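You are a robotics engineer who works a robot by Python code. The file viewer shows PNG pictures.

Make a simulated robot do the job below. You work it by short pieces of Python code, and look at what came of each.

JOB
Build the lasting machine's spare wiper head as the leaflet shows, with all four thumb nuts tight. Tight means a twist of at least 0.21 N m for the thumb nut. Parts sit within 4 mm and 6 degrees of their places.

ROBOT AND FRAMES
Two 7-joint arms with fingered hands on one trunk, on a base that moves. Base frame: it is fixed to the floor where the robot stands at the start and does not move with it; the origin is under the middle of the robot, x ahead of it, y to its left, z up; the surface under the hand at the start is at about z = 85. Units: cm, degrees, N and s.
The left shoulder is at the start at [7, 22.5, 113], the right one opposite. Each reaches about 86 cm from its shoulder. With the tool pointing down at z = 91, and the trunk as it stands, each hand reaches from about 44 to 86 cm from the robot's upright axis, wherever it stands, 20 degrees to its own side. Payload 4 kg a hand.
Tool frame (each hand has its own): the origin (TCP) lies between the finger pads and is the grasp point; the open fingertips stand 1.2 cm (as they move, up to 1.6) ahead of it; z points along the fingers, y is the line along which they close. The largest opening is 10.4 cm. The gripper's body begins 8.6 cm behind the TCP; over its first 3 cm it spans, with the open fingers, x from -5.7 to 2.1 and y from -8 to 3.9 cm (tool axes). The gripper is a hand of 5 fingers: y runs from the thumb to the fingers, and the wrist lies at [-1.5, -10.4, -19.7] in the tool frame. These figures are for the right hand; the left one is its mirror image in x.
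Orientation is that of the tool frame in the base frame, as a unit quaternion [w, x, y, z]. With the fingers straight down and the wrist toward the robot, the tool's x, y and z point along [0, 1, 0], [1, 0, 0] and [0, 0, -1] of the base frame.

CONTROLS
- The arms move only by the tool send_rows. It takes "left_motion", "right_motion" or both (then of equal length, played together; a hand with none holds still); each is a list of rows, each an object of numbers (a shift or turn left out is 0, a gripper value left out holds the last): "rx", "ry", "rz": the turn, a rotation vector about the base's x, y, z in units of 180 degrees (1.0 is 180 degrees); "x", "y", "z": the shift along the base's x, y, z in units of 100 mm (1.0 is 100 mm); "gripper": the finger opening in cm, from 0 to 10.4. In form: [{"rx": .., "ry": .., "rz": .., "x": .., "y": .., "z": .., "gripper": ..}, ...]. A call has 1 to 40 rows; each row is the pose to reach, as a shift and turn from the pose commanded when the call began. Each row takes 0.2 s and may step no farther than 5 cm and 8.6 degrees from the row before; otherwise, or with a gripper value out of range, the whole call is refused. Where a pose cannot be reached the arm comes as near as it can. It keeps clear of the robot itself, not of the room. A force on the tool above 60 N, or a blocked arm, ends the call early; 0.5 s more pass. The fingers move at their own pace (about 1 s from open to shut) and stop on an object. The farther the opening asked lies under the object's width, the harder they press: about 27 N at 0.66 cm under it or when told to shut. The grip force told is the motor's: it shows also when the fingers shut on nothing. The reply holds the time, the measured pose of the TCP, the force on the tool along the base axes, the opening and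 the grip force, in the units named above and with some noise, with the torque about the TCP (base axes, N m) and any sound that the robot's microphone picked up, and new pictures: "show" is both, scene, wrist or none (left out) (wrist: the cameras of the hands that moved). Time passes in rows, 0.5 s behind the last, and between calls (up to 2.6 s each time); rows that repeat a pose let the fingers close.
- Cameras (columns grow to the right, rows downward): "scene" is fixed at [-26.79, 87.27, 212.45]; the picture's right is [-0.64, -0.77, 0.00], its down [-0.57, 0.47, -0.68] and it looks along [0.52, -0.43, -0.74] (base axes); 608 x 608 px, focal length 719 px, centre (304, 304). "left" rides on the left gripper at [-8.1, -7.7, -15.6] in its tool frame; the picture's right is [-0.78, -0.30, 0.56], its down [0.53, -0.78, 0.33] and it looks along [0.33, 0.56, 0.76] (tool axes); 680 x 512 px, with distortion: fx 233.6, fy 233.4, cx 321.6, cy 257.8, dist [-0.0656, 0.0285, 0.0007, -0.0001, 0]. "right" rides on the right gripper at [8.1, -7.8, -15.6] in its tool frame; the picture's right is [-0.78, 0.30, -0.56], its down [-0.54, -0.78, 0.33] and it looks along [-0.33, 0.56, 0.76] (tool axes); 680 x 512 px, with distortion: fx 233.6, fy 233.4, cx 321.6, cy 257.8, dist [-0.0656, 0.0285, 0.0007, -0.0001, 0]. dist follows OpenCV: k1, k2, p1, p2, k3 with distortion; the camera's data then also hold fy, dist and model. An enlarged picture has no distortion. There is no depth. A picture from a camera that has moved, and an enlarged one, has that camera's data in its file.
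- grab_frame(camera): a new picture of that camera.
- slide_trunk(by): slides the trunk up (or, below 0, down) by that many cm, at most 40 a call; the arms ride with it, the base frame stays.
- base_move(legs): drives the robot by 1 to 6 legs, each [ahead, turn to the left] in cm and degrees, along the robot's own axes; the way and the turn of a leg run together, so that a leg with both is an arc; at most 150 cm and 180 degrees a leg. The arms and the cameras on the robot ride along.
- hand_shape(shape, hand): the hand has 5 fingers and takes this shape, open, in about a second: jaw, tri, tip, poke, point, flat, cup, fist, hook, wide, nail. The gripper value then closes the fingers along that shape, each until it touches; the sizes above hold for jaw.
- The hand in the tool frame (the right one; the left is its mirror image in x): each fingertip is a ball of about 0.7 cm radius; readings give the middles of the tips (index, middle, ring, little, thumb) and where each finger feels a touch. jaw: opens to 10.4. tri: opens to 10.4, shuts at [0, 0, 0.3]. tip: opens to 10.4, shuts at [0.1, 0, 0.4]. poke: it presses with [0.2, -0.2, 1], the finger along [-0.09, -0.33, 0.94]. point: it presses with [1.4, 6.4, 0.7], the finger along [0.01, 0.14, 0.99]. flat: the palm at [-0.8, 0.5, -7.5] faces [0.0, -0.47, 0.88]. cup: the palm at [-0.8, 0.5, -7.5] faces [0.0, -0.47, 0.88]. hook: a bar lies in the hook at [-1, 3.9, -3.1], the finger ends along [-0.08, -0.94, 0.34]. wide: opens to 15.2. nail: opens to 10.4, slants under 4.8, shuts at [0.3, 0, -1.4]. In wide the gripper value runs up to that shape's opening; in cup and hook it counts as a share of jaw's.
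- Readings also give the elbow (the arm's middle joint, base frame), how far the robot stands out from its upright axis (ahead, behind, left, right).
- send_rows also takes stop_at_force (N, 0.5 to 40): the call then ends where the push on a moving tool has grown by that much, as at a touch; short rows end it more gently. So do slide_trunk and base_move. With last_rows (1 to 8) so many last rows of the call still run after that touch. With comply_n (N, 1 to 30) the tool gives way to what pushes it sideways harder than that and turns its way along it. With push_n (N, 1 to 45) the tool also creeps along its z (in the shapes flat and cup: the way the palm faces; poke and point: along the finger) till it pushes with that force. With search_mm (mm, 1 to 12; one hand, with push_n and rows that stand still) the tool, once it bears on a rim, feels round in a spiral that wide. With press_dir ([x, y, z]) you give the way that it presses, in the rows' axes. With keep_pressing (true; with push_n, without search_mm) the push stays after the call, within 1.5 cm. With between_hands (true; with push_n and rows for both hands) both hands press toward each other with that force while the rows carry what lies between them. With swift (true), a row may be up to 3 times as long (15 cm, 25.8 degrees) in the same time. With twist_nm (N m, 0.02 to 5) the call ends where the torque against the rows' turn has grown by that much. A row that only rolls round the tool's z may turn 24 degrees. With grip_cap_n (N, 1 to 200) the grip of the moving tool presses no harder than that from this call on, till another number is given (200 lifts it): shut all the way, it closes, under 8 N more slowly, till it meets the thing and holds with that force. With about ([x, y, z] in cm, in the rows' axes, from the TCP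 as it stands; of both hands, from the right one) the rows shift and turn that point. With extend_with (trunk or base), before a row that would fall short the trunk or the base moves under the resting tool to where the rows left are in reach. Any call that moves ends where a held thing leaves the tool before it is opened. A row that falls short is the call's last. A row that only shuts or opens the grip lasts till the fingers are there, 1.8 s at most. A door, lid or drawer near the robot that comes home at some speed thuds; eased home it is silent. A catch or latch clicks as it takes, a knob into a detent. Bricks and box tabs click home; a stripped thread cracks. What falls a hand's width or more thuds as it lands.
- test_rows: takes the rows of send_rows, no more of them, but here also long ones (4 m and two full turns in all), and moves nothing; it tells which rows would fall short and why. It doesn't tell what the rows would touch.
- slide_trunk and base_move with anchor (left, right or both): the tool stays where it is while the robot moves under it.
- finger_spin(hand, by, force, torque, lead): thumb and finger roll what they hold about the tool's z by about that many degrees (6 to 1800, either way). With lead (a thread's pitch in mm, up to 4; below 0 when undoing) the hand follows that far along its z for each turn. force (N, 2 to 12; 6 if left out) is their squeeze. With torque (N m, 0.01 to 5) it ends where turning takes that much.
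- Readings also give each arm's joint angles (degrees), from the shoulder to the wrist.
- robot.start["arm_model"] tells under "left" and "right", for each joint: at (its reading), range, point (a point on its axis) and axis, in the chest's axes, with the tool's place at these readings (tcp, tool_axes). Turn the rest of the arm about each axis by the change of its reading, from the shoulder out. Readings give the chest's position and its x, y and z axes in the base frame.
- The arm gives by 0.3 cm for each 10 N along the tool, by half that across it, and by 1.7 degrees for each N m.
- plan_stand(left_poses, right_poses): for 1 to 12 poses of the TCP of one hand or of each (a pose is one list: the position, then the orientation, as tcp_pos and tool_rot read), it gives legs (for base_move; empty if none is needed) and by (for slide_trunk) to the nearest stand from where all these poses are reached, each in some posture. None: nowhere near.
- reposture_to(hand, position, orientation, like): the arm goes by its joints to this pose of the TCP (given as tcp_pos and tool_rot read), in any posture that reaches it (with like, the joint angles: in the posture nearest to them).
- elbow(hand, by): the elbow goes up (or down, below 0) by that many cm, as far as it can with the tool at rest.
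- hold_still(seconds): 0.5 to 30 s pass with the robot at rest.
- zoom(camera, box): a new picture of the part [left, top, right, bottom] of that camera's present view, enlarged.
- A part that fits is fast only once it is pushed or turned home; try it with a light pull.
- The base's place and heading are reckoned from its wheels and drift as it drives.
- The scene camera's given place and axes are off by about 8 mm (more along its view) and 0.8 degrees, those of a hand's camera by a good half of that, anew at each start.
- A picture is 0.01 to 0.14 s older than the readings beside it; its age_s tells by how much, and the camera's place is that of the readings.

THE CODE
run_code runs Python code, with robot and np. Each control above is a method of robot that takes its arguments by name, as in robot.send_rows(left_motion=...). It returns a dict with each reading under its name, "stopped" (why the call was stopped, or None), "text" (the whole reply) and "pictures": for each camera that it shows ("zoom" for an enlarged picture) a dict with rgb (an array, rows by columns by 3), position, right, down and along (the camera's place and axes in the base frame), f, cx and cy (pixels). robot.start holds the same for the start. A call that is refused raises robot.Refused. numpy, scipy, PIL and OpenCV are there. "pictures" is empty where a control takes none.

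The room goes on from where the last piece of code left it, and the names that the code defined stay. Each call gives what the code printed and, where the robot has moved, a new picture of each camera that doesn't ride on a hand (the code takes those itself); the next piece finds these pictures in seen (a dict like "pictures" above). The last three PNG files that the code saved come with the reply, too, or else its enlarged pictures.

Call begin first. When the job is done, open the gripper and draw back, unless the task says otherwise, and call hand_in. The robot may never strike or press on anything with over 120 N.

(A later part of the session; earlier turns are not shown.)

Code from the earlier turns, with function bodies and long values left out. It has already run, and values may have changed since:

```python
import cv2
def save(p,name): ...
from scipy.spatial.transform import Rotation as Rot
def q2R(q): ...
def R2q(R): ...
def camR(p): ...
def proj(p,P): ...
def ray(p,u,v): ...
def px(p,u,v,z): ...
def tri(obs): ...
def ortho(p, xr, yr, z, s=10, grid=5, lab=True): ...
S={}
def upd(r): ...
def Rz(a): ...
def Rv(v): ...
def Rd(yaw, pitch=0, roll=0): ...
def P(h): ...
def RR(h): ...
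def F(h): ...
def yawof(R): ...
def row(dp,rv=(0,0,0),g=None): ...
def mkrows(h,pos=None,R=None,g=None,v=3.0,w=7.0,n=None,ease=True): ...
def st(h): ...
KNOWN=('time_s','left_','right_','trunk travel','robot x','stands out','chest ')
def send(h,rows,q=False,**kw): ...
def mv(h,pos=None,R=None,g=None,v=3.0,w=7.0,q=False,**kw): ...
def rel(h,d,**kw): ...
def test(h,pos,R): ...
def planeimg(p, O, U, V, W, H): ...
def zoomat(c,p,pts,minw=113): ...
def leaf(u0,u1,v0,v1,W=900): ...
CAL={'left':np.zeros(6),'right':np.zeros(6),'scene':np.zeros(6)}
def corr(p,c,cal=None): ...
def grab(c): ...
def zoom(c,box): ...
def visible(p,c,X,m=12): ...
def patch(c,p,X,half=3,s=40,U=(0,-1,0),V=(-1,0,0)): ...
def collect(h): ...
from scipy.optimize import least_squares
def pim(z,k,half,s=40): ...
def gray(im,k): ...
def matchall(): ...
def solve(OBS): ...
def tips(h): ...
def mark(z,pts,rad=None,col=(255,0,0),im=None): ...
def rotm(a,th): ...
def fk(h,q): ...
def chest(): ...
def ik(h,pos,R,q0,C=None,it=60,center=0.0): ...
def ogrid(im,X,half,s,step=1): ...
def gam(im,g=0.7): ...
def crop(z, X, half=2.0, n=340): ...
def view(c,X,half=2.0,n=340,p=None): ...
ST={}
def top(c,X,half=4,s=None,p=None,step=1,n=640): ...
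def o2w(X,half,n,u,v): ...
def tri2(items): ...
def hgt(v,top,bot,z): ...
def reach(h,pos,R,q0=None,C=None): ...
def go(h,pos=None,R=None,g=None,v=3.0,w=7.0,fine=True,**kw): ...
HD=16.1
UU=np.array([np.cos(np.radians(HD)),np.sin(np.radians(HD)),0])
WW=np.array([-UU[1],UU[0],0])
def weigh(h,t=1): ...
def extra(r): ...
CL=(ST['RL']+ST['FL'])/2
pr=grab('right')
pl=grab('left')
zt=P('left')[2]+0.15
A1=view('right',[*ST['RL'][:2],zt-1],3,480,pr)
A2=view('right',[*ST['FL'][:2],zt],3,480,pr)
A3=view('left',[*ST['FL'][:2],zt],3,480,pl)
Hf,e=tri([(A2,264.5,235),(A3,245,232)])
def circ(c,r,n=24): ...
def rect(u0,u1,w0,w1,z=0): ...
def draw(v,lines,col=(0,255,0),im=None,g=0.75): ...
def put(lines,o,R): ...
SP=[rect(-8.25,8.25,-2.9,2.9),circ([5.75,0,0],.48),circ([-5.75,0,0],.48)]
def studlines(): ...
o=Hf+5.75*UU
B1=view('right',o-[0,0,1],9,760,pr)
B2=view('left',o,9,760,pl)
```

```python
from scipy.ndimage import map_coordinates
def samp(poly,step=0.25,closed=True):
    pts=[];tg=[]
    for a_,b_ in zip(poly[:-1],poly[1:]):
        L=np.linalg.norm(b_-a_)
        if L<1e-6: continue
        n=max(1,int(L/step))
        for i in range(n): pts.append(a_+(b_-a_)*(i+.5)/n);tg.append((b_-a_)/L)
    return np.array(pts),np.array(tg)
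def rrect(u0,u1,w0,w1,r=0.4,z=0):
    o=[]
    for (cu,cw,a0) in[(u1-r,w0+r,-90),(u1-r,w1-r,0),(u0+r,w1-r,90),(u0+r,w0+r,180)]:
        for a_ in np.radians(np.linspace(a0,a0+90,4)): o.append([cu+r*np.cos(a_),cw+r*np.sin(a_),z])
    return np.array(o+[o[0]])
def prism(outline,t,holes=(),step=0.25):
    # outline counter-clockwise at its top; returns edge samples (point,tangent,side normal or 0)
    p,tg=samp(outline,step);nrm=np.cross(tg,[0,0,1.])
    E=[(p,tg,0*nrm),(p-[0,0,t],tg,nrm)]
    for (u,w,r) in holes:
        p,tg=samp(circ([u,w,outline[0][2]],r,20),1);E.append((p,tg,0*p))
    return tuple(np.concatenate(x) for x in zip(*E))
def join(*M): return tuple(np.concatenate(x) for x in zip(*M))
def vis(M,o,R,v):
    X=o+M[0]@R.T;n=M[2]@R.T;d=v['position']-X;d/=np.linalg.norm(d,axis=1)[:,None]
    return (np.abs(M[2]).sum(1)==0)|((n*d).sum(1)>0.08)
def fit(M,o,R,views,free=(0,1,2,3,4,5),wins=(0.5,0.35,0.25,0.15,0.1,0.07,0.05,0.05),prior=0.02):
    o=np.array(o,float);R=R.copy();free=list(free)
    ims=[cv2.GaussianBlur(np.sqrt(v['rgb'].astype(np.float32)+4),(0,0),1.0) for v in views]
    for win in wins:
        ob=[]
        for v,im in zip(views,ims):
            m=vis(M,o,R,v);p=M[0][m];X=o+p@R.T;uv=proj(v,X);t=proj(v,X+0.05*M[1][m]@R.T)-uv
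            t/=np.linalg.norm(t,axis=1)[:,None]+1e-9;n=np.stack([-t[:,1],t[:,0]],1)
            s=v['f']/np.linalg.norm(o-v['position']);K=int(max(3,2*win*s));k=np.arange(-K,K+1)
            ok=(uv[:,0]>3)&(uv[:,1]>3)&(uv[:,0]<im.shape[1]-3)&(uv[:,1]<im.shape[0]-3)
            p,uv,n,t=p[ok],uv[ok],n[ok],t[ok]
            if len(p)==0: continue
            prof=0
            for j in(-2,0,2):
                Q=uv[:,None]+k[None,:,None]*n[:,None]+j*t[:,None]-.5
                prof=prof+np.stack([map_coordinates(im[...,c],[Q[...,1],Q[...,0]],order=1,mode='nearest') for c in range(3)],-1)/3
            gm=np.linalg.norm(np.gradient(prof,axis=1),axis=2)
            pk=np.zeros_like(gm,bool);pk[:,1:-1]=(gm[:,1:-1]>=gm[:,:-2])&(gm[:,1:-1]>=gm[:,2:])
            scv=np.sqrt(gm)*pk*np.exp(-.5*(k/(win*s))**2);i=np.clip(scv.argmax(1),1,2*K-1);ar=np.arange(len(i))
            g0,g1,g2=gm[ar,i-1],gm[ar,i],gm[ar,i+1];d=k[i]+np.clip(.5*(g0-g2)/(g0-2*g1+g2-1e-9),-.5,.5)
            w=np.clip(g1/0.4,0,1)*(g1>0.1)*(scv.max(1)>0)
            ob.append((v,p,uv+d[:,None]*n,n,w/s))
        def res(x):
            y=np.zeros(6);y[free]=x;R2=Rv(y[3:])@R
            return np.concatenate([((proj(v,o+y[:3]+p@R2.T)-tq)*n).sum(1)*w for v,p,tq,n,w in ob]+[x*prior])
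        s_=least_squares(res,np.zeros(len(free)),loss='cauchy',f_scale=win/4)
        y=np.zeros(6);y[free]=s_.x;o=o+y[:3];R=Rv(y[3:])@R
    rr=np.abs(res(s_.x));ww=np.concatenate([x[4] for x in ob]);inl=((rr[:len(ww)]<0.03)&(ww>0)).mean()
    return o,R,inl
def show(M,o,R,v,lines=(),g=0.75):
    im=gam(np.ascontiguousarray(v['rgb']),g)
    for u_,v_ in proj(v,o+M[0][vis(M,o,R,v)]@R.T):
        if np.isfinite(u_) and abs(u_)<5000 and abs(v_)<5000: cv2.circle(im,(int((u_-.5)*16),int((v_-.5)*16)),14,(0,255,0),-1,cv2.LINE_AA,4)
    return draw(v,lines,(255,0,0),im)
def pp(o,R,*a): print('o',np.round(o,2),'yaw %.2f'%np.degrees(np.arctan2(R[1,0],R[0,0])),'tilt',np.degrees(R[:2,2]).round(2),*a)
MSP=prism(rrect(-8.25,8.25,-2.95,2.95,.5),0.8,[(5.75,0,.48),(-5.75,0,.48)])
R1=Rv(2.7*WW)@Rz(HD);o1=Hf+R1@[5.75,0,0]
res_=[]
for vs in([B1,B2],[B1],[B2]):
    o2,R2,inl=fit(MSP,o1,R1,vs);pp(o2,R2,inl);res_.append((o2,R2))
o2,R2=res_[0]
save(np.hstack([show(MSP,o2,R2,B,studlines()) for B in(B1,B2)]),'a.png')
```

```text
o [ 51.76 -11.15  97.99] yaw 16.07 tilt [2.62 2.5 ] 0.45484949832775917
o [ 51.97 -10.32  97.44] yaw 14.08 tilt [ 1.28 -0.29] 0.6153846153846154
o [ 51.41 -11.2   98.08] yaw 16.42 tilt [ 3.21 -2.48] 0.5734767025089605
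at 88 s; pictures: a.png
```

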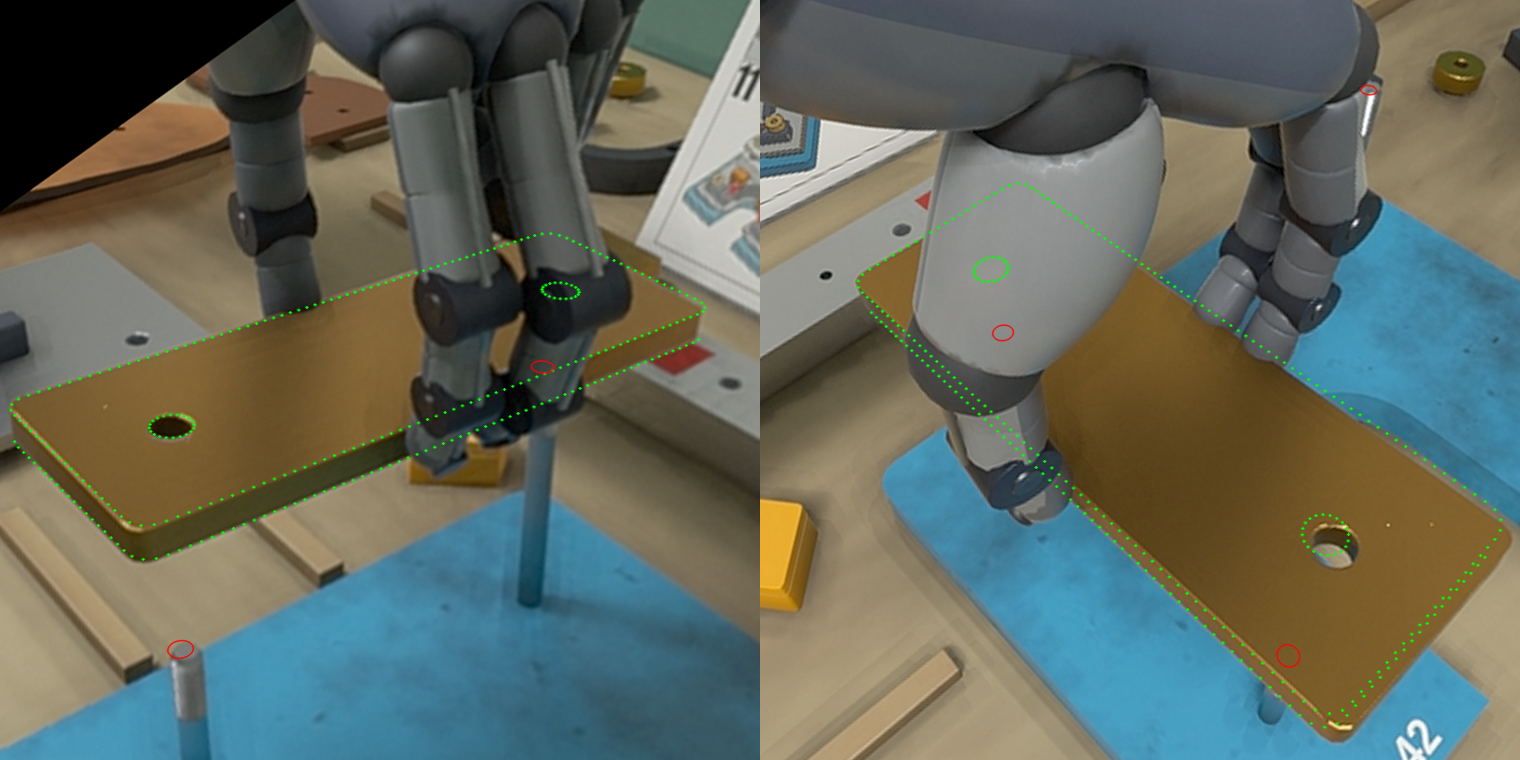

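```python
BO=(ST['RL']+ST['RR']+ST['FL']+ST['FR'])/4;BO[2]=87.3;BR_=Rz(HD)
def otop(c,o,R,half=4,n=640,p=None,step=1,z=None):
    # top view in the frame (o,R): up = its x, left = its y; grid in that frame
    p=grab(c) if p is None else p;s=n/2/half
    im,zz=patch(c,p,o,half,s,-R[:,1],-R[:,0])
    return ogrid(gam(im),np.zeros(3) if z is None else np.array(z,float),half,s,step) if step else gam(im)
save(np.hstack([otop('right',BO,BR_,14,840,pr),otop('left',BO,BR_,14,840,pl)]),'a.png');print(BO)
```

```text
[ 53.88943275 -19.46732684  87.3       ]
at 88 s; pictures: a.png
```

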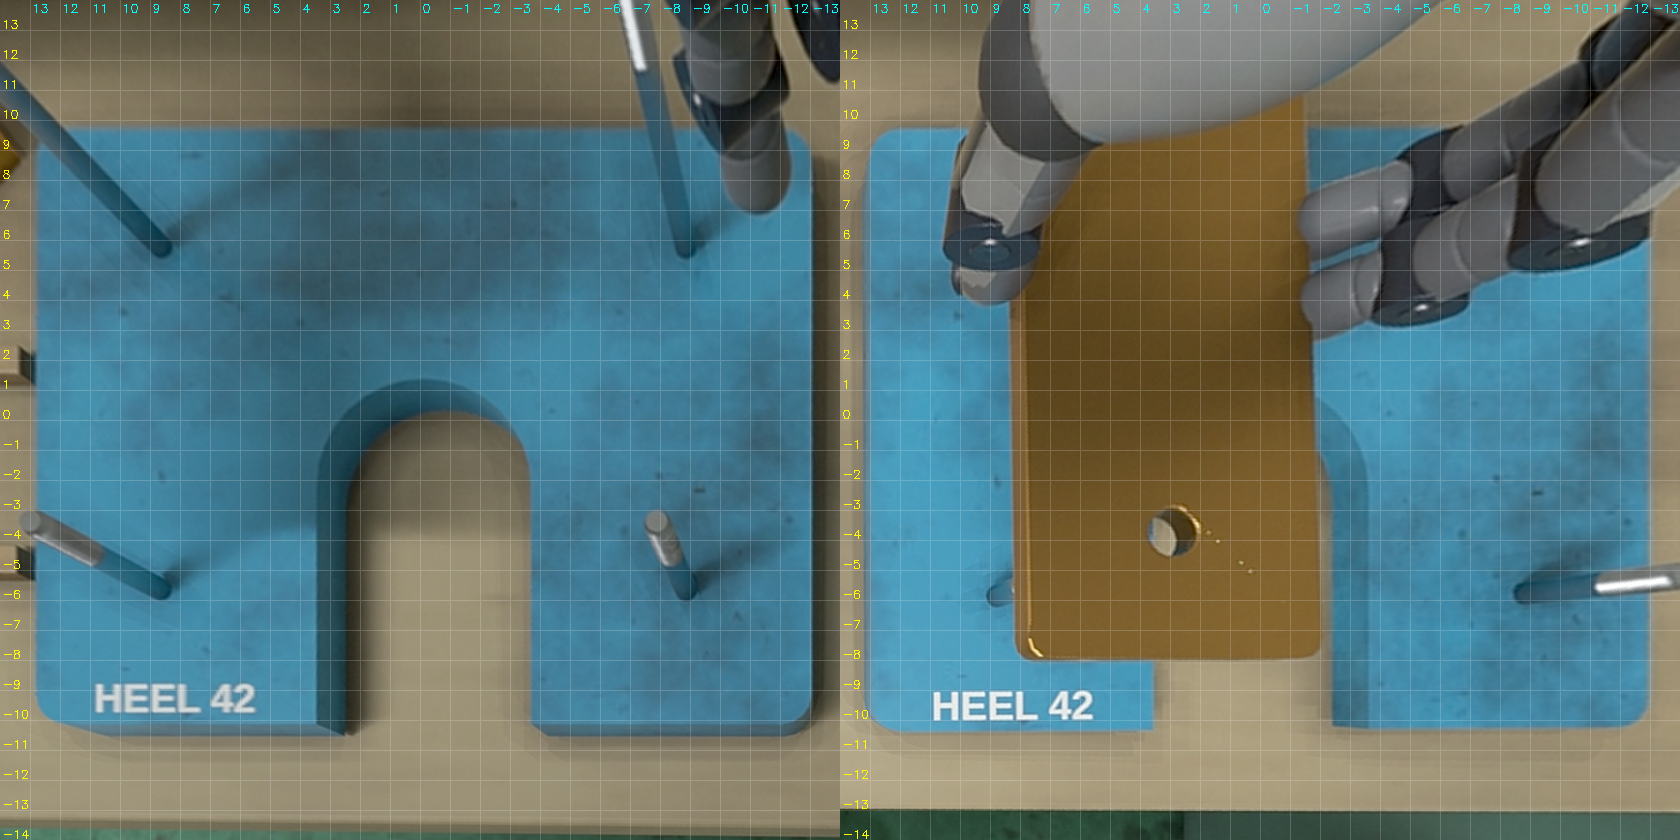

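```python
def arc(cu,cw,r,a0,a1,n=6,z=0): return [[cu+r*np.cos(a_),cw+r*np.sin(a_),z] for a_ in np.radians(np.linspace(a0,a1,n))]
ol=arc(8.65,-11.9,1.1,-90,0)+arc(8.65,11.9,1.1,0,90)+arc(-9.15,11.9,1.1,90,180)+[[-10.25,3.6,0]]+arc(-2.25,0,3.6,90,-90,16)+[[-10.25,-3.6,0]]+arc(-9.15,-11.9,1.1,180,270)
ol=np.array(ol+[ol[0]],float)
STB={'RL':np.array([5.75,8.75,8.05]),'RR':np.array([5.75,-8.75,8.05]),'FL':np.array([-5.75,8.75,4.65]),'FR':np.array([-5.75,-8.75,4.65])}
MB0=prism(ol,2.0,step=0.4)
MB=MB0
CORR={}
_upd=upd
def upd(r):
    CORR.clear()
    for k,v in r.items():
        if k!='pictures': S[k]=v
    return r
def corr(p,c,cal=None):
    cal=CAL[c] if cal is None else cal
    Rc=camR(p); U,_,Vt=np.linalg.svd(Rc); Rc=U@Vt
    q=dict(p); q['position']=np.array(p['position'],float)+cal[:3]@Rc
    Rn=Rv(cal[3:])@Rc
    if c in CORR:
        A_,t_=CORR[c];q['position']=A_@q['position']+t_;Rn=Rn@A_.T
    q['right'],q['down'],q['along']=Rn; q['raw']=p; q['cam']=c
    return q
def bw(x): return BO+np.array(x,float)@BR_.T
def wb(X): return (np.array(X,float)-BO)@BR_
def studlines(): return [circ(bw(s),.3) for s in STB.values()]
def masked(M,o,R,p,c):
    m=np.array([visible(p,c,X,4) for X in o+M[0]@R.T]);return tuple(x[m] for x in M)
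def baseviews(c,p):
    vs=[]
    for cu,cw in[(5,7),(5,-7),(-5.5,7),(-5.5,-7)]:
        X=bw([cu,cw,-0.5])
        if sum(visible(p,c,bw([cu+i*4.7,cw+j*6,0]),4) for i in(-1,1) for j in(-1,1))>=1: vs.append(view(c,X,7.5,520,p))
    return vs
def basefit(c,M=None,wins=(0.4,0.3,0.2,0.12,0.08,0.05,0.05),free=(0,1,2,5)):
    CORR.pop(c,None);p=grab(c);vs=baseviews(c,p);M=masked(MB if M is None else M,BO,BR_,p,c)
    o,R,inl=fit(M,BO,BR_,vs,free=free,wins=wins);return o,R,inl,vs,M
def reg(c,pic=None,**kw):
    o,R,inl,vs,M=basefit(c,**kw)
    print('reg',c,'offset',wb(o).round(2),'yaw %.2f'%np.degrees(Rot.from_matrix(R@BR_.T).as_rotvec()[2]),'inl %.2f'%inl)
    if pic: save(np.hstack([show(M,o,R,v,[circ(o+R@s,.3) for s in STB.values()]) for v in vs]),pic)
    A_=BR_@R.T;CORR[c]=(A_,BO-A_@o);return grab(c)
pl=reg('left','a.png');pr=reg('right','b.png')
B1=view('right',o-[0,0,1],9,760,pr);B2=view('left',o,9,760,pl)
o2,R2,inl=fit(MSP,o1,R1,[B1,B2]);pp(wb(o2),BR_.T@R2,inl)
save(np.hstack([show(MSP,o2,R2,B,studlines()) for B in(B1,B2)]),'c.png')
```

```text
reg left offset [-0.07 -0.04 -0.09] yaw 0.32 inl 0.68
reg right offset [ 0.16 -0.06 -0.17] yaw -0.02 inl 0.73
o [ 0.03  8.64 10.88] yaw -0.34 tilt [2.93 1.62] 0.5052083333333334
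at 88 s; pictures: c.png
```

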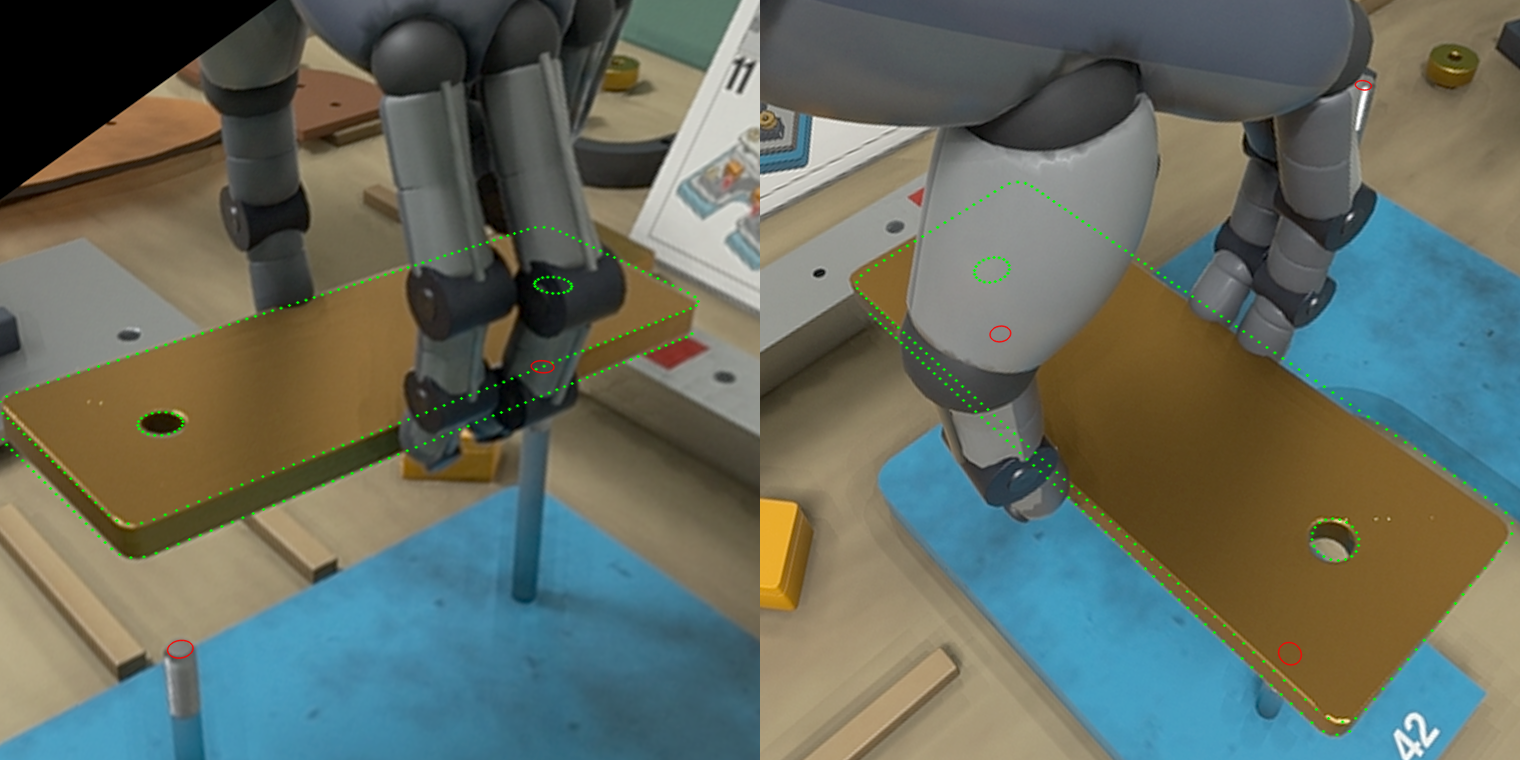

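```python
def carry(h,o,R,ot,Rt):
    D=Rt@R.T;return np.array(ot)+D@(P(h)-np.array(o)),D@RR(h)
Rm=Rv(2.9*WW)@Rz(HD-0.2)
pos,Rt=carry('left',o2,Rm,bw([0,8.75,9.4]),BR_)
go('left',pos,Rt,v=1)
F0=weigh('left',0.5)
r=rel('left',[0,0,-2.2],v=0.3,stop_at_force=2.5);weigh('left',0.5)
pl=grab('left');pr=grab('right');sc=grab('scene')
save(np.hstack([gam(view('right',bw([0,8.75,6]),9,600,pr)['rgb']),gam(view('scene',bw([0,8.75,6]),9,600,sc)['rgb'])]),'a.png')
```

```text
L t90 p [ 51.58 -10.94  96.57] yaw -73.3 z [ 0.054  0.018 -0.998] F [-0.6, -0.2, -6.6] T [-0.01, 0.03, 0.01] gap 4.93 gf 17.2 stop: None
mean F [-0.26, 0.24, -6.1] T [0.01, 0.01, -0.02] gap 4.93 touch [[-0.85, 2.79, 0.38], [0.87, 2.8, 0.38], None, None, [-0.01, -3.01, 0.33]]
L t93 p [ 51.49 -10.9   95.15] yaw -73.3 z [ 0.054  0.016 -0.998] F [-0.3, 0.2, 0.2] T [0.02, 0.01, 0.01] gap 3.81 gf 0.1 stop: stopped in row 8 (left hand): the force on the tool changed by as much as was asked; the commanded pose now lies on the row's line, as far along as the tool got
  > stopped in row 8 (left hand): the force on the tool changed by as much as was asked; the commanded pose now lies on the row's line, as far along as the tool got
mean F [0.36, -0.02, 0.0] T [-0.02, -0.03, 0.01] gap 4.28 touch None
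at 93 s; pictures: scene, a.png
```

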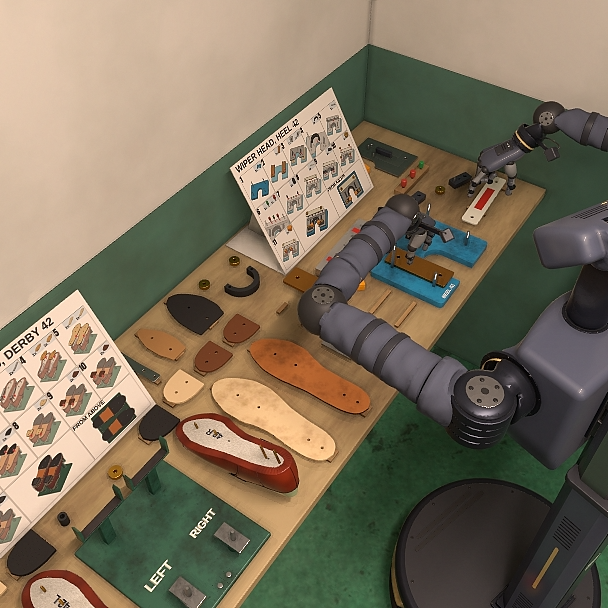

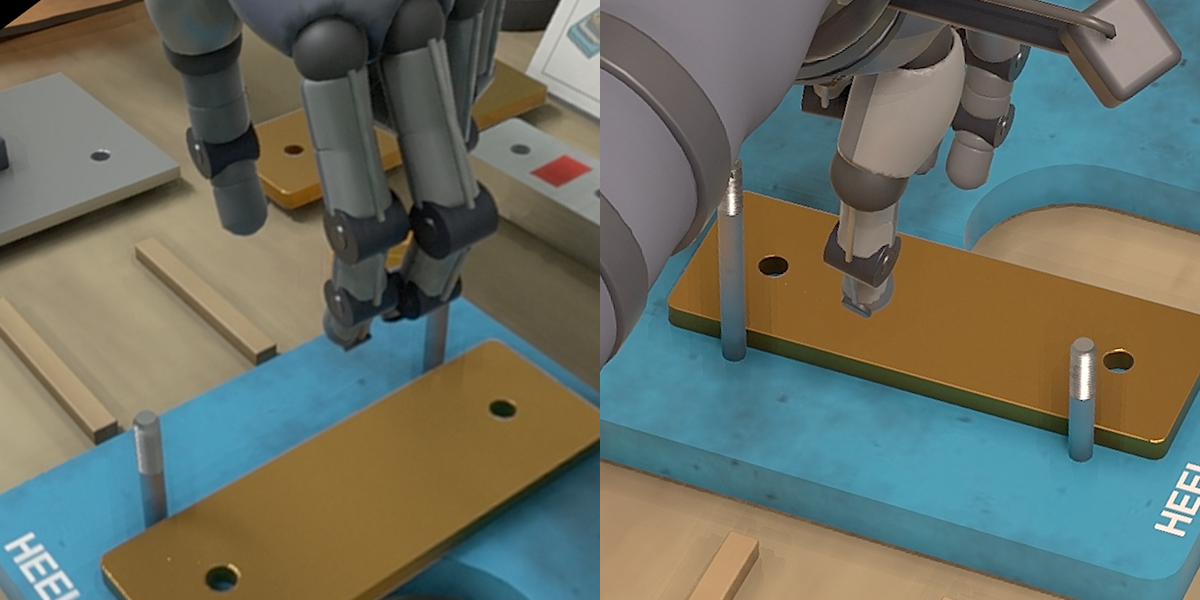

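```python
rel('left',[0,0,5],g=7.4)
go('left',[54,0,102],Rd(-30))
pl=reg('left');pr=reg('right')
save(np.hstack([otop('right',bw([0,0,.8]),BR_,14,760,pr),otop('left',bw([0,0,.8]),BR_,14,760,pl)]),'a.png')
```

```text
L t95 p [ 51.74 -11.09 100.12] yaw -73.3 z [ 0.056  0.018 -0.998] F [-0.8, -0.1, -0.5] T [0.01, 0.01, 0.03] gap 7.77 gf 0.1 stop: None
L t98 p [ 53.97  -0.08 102.07] yaw -29.7 z [-0.001 -0.003 -1.   ] F [0.5, -0.1, 0.5] T [0.02, 0.0, -0.01] gap 7.77 gf 0.1 stop: None
reg left offset [ 0.2  -0.17 -0.22] yaw 0.12 inl 0.54
reg right offset [ 0.17 -0.11 -0.2 ] yaw 0.12 inl 0.69
at 98 s; pictures: scene, a.png
```

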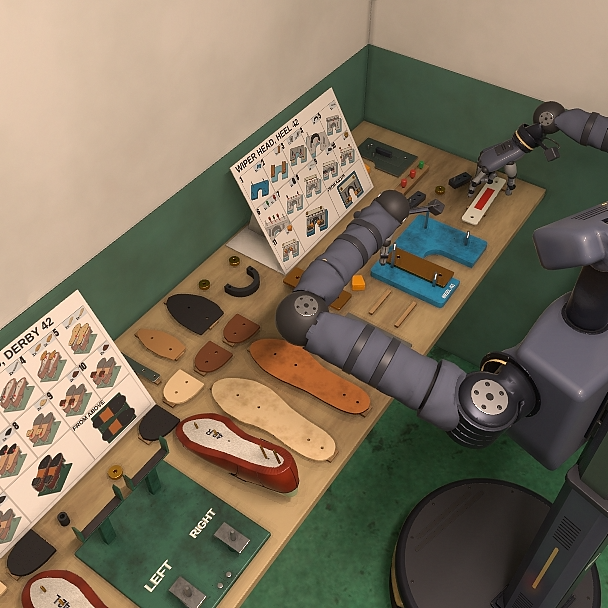

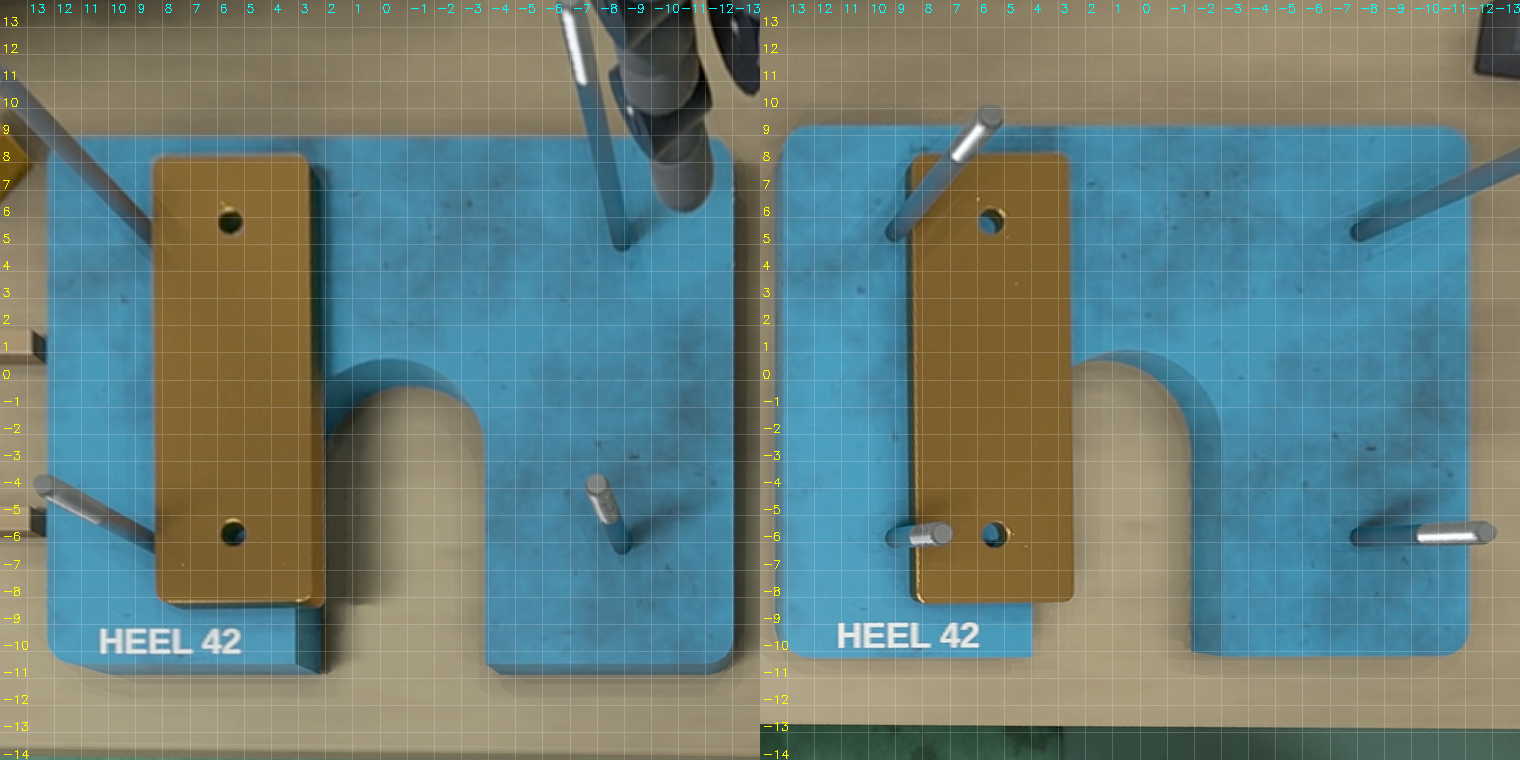

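```python
def studmodel(campos_b,keys=None,L=1.9):
    E=[]
    for k,s in STB.items():
        if keys and k not in keys: continue
        p,tg=samp(circ(s,.3,24),1);E.append((p,tg,0*p))
        d=s-campos_b;n=np.array([-d[1],d[0],0]);n/=np.linalg.norm(n)
        for sg in(-1,1):
            p,tg=samp(np.array([s+sg*.39*n-[0,0,.2],s+sg*.39*n-[0,0,L]]),0.12);E.append((p,tg,0*p))
    return tuple(np.concatenate(x) for x in zip(*E))
def fit2(items,o,R,free=(0,1,2,3,4,5),wins=(0.3,0.2,0.12,0.08,0.05,0.04,0.04),prior=0.02,ret=False):
    # items: (model, view)
    o=np.array(o,float);R=R.copy();free=list(free)
    ims=[cv2.GaussianBlur(np.sqrt(v['rgb'].astype(np.float32)+4),(0,0),1.0) for M,v in items]
    for win in wins:
        ob=[]
        for (M,v),im in zip(items,ims):
            if len(M[0])==0: continue
            m=vis(M,o,R,v);p=M[0][m];X=o+p@R.T;uv=proj(v,X);t=proj(v,X+0.05*M[1][m]@R.T)-uv
            t/=np.linalg.norm(t,axis=1)[:,None]+1e-9;n=np.stack([-t[:,1],t[:,0]],1)
            ok=(uv[:,0]>3)&(uv[:,1]>3)&(uv[:,0]<im.shape[1]-3)&(uv[:,1]<im.shape[0]-3)
            p,uv,n,t,X=p[ok],uv[ok],n[ok],t[ok],X[ok]
            if len(p)==0: continue
            s=v['f']/np.linalg.norm(X.mean(0)-v['position']);K=int(max(3,2*win*s));k=np.arange(-K,K+1)
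            prof=0
            for j in(-2,0,2):
                Q=uv[:,None]+k[None,:,None]*n[:,None]+j*t[:,None]-.5
                prof=prof+np.stack([map_coordinates(im[...,c],[Q[...,1],Q[...,0]],order=1,mode='nearest') for c in range(3)],-1)/3
            gm=np.linalg.norm(np.gradient(prof,axis=1),axis=2)
            pk=np.zeros_like(gm,bool);pk[:,1:-1]=(gm[:,1:-1]>=gm[:,:-2])&(gm[:,1:-1]>=gm[:,2:])
            scv=np.sqrt(gm)*pk*np.exp(-.5*(k/(win*s))**2);i=np.clip(scv.argmax(1),1,2*K-1);ar=np.arange(len(i))
            g0,g1,g2=gm[ar,i-1],gm[ar,i],gm[ar,i+1];d=k[i]+np.clip(.5*(g0-g2)/(g0-2*g1+g2-1e-9),-.5,.5)
            w=np.clip(g1/0.3,0,1)*(g1>0.06)*(scv.max(1)>0)*(prof.sum(2).min(1)>6.3)
            ob.append((v,p,uv+d[:,None]*n,n,w/s))
        def res(x):
            y=np.zeros(6);y[free]=x;R2=Rv(y[3:])@R
            return np.concatenate([((proj(v,o+y[:3]+p@R2.T)-tq)*n).sum(1)*w for v,p,tq,n,w in ob]+[x*prior])
        s_=least_squares(res,np.zeros(len(free)),loss='cauchy',f_scale=win/4)
        rr=np.abs(res(s_.x))
        y=np.zeros(6);y[free]=s_.x;o=o+y[:3];R=Rv(y[3:])@R
    ww=np.concatenate([x[4] for x in ob]);inl=((rr[:len(ww)]<0.025)&(ww>0)).mean()
    return (o,R,inl,ob) if ret else (o,R,inl)
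def baseitems(c,p,keys=None):
    M=masked(MB,BO,BR_,p,c) if c!='scene' else MB
    it=[(M,v) for v in baseviews(c,p)]
    for k,s in STB.items():
        if (keys is None or k in keys) and visible(p,c,bw(s),8):
            it.append((studmodel(wb(p['position']),[k]),view(c,bw(s-[0,0,.8]),1.6,200,p)))
    return it
def sheet(ims,W=1600):
    rows=[];cur=[]
    for im in ims:
        if cur and sum(i.shape[1] for i in cur)+im.shape[1]>W: rows.append(cur);cur=[]
        cur.append(im)
    rows.append(cur);Wm=max(sum(i.shape[1] for i in r) for r in rows);out=[]
    for r in rows:
        H=max(i.shape[0] for i in r);x=np.hstack([np.pad(i,((0,H-i.shape[0]),(0,0),(0,0))) for i in r]);out.append(np.pad(x,((0,0),(0,Wm-x.shape[1]),(0,0))))
    return np.vstack(out)
BO=bw([.18,-.14,-.2]);BR_=Rz(HD+.12)
CORR.clear();ims=[]
for c in('left','right'):
    p=grab(c);it=baseitems(c,p);o_,R_,inl=fit2(it,BO,BR_);pp(wb(o_),BR_.T@R_,inl)
    save(sheet([show(M,o_,R_,v) for M,v in it],1560),c+'.png')
```

```text
o [-0.03  0.01  0.08] yaw 0.12 tilt [-0.17 -0.46] 0.6779661016949152
o [-0.03  0.01  0.03] yaw 0.03 tilt [0.16 0.02] 0.6603053435114504
at 98 s; pictures: left.png, right.png
```

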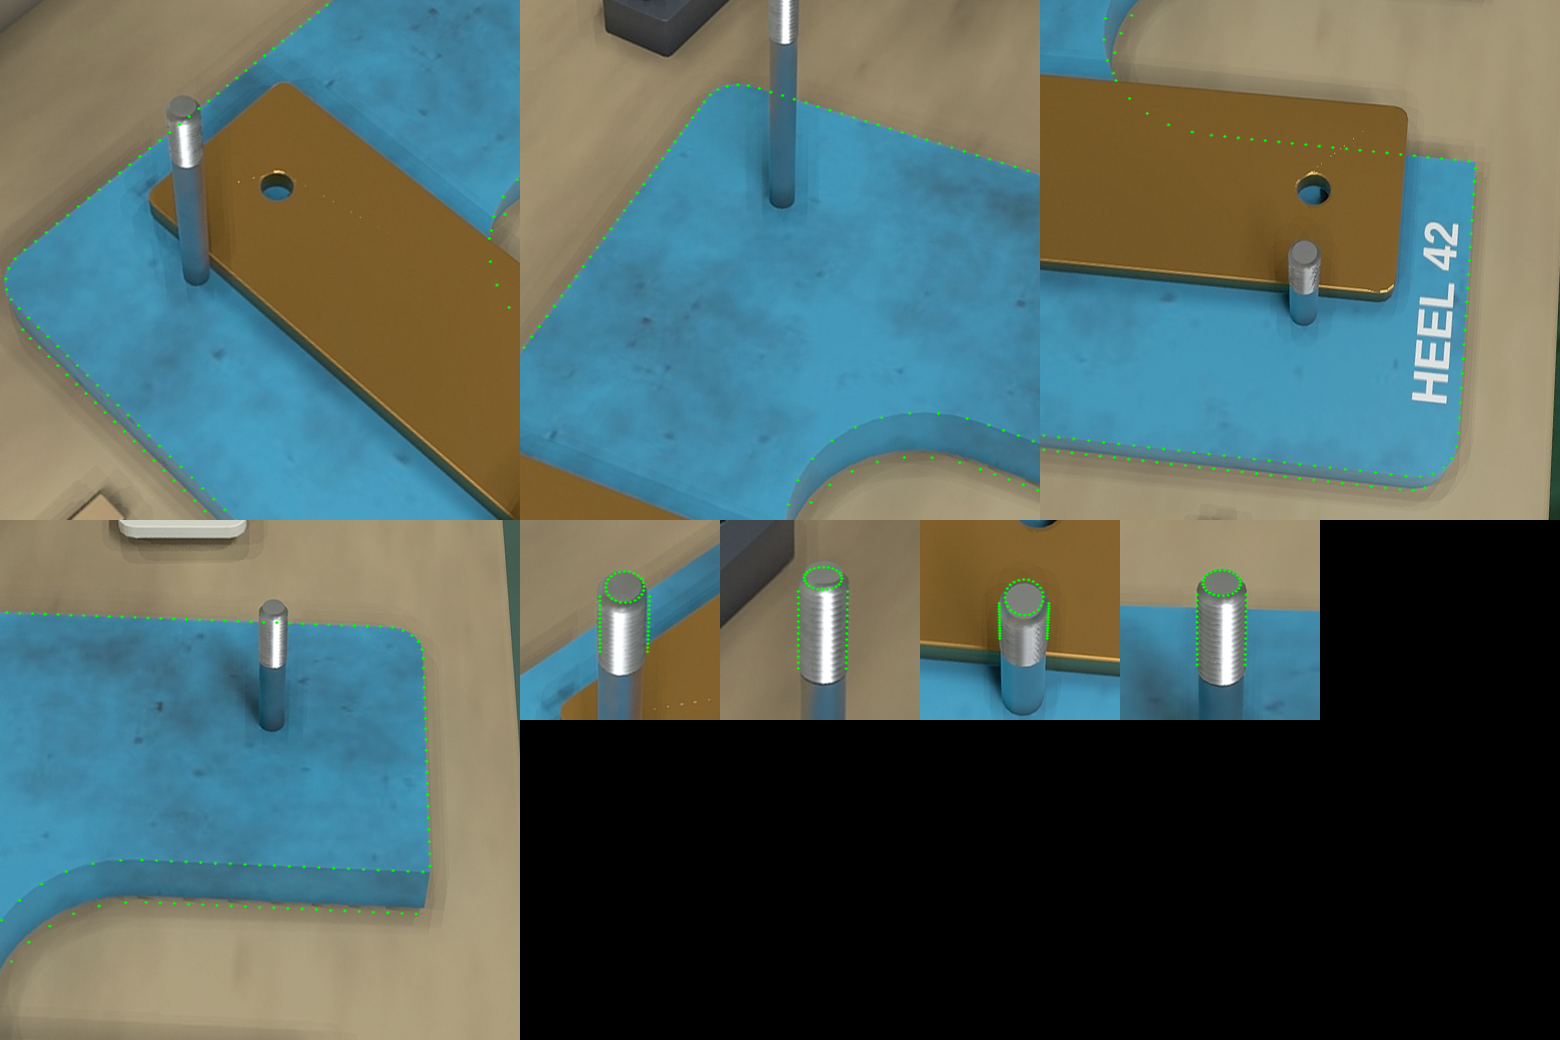

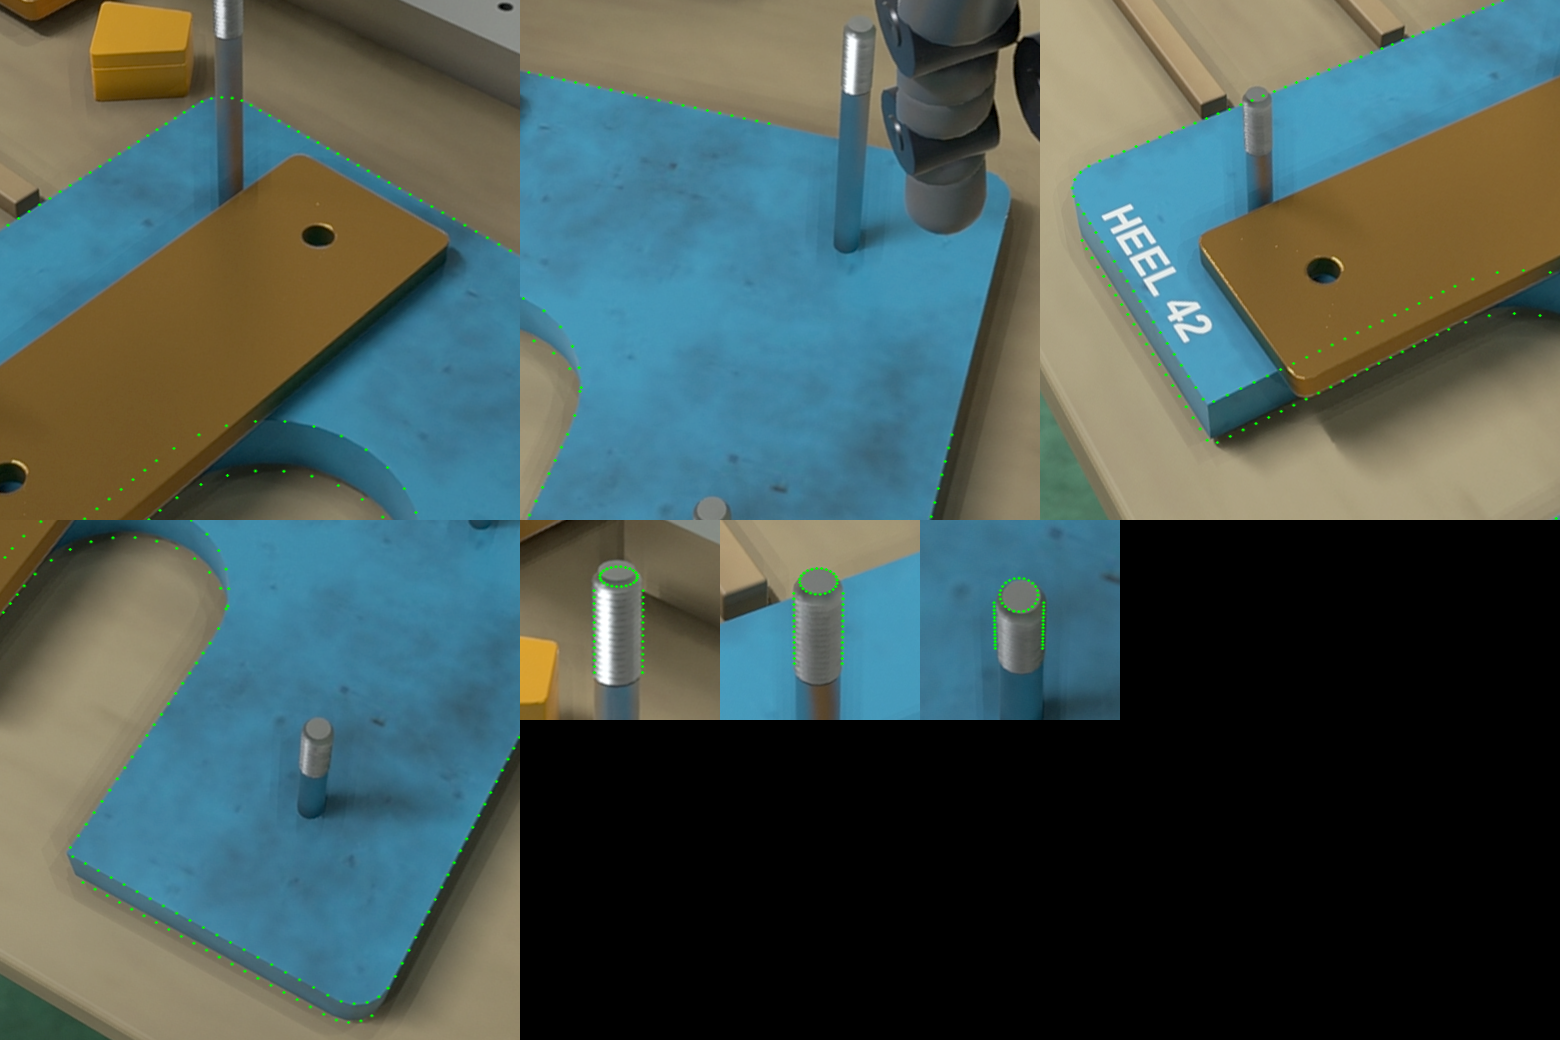

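```python
MB=prism(ol,1.8,step=0.3)
for k in STB: STB[k][2]=8.15 if k[0]=='R' else 4.7
REG=[]
def collect2(c):
    CORR.clear();p=grab(c);it=baseitems(c,p);o_,R_,inl,ob=fit2(it,BO,BR_,ret=True)
    REG.append(dict(c=c,it=it,o=o_,R=R_,ob=ob,p=p,P=P(c),RR=RR(c),q=S[c+'_joint angles']));pp(wb(o_),BR_.T@R_,round(inl,2),c,P(c).round(1),len(it))
collect2('left');collect2('right')
def tryview(c,pos,R):
    t=robot.test_rows(**{c+'_motion':mkrows(c,pos,R)})
    if not t['text'].startswith('every'): print('skip',pos,t['text'][:150]);return
    mv(c,pos,R,q=True);upd(robot.hold_still(seconds=0.5));collect2(c)
mv('right',[52,-42,103],Rd(45),q=True)
for pos,R in[([52,-8,100],Rd(-74)),([56,-4,100],Rd(-50)),([58,-6,101],Rd(0)),([56,-12,102],Rd(16)),([50,-2,99],Rd(-20,10)),([58,-12,102],Rd(-30))]: tryview('left',pos,R)
mv('left',[52,10,103],Rd(-30),q=True)
for pos,R in[([54,-36,100],Rd(30)),([58,-32,101],Rd(0)),([56,-28,101],Rd(16)),([58,-26,102],Rd(40)),([50,-38,98],Rd(65)),([50,-34,104],Rd(40,10))]: tryview('right',pos,R)
```

```text
o [-0.03  0.    0.06] yaw 0.13 tilt [-0.24 -0.44] 0.78 left [ 54.   -0.1 102.1] 8
o [-0.02  0.02  0.02] yaw 0.03 tilt [ 0.09 -0.  ] 0.65 right [ 51.9 -36.  100. ] 7
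o [-0.08  0.2   0.17] yaw 0.11 tilt [-0.44 -0.31] 0.69 left [ 51.9  -8.  100.1] 7
o [-0.17  0.08  0.01] yaw 0.14 tilt [-0.18 -0.36] 0.77 left [55.9 -4.  99.9] 8
o [-0.05  0.03  0.17] yaw -0.07 tilt [ 0.08 -0.03] 0.72 left [ 58.   -6.1 101. ] 7
o [ 0.02 -0.01  0.17] yaw 0.11 tilt [ 0.15 -0.46] 0.74 left [ 56. -12. 102.] 7
o [-0.02  0.12  0.11] yaw 0.20 tilt [-0.18 -0.39] 0.75 left [50.  -2.2 99. ] 8
o [-0.05  0.03  0.06] yaw 0.23 tilt [-0.15 -0.42] 0.8 left [ 58.2 -11.8 101.9] 7
o [-0.03  0.04  0.06] yaw -0.07 tilt [ 0.08 -0.13] 0.7 right [ 54.3 -35.9 100.1] 8
o [0.03 0.05 0.06] yaw -0.13 tilt [-0.06 -0.47] 0.69 right [ 57.8 -32.  100.9] 6
o [0.11 0.14 0.02] yaw -0.12 tilt [ 0.05 -0.06] 0.75 right [ 56.  -27.8 101. ] 7
o [0.06 0.12 0.1 ] yaw -0.16 tilt [ 0.03 -0.1 ] 0.77 right [ 58. -26. 102.] 7
o [-0.07  0.07 -0.02] yaw 0.04 tilt [-0.04 -0.  ] 0.56 right [ 50.1 -38.1  97.9] 7
o [-0.09  0.17  0.01] yaw -0.05 tilt [ 0.14 -0.1 ] 0.63 right [ 49.9 -34.  104. ] 7
at 125 s; pictures: scene, 517_zoom.png, 518_zoom.png, 519_zoom.png
```

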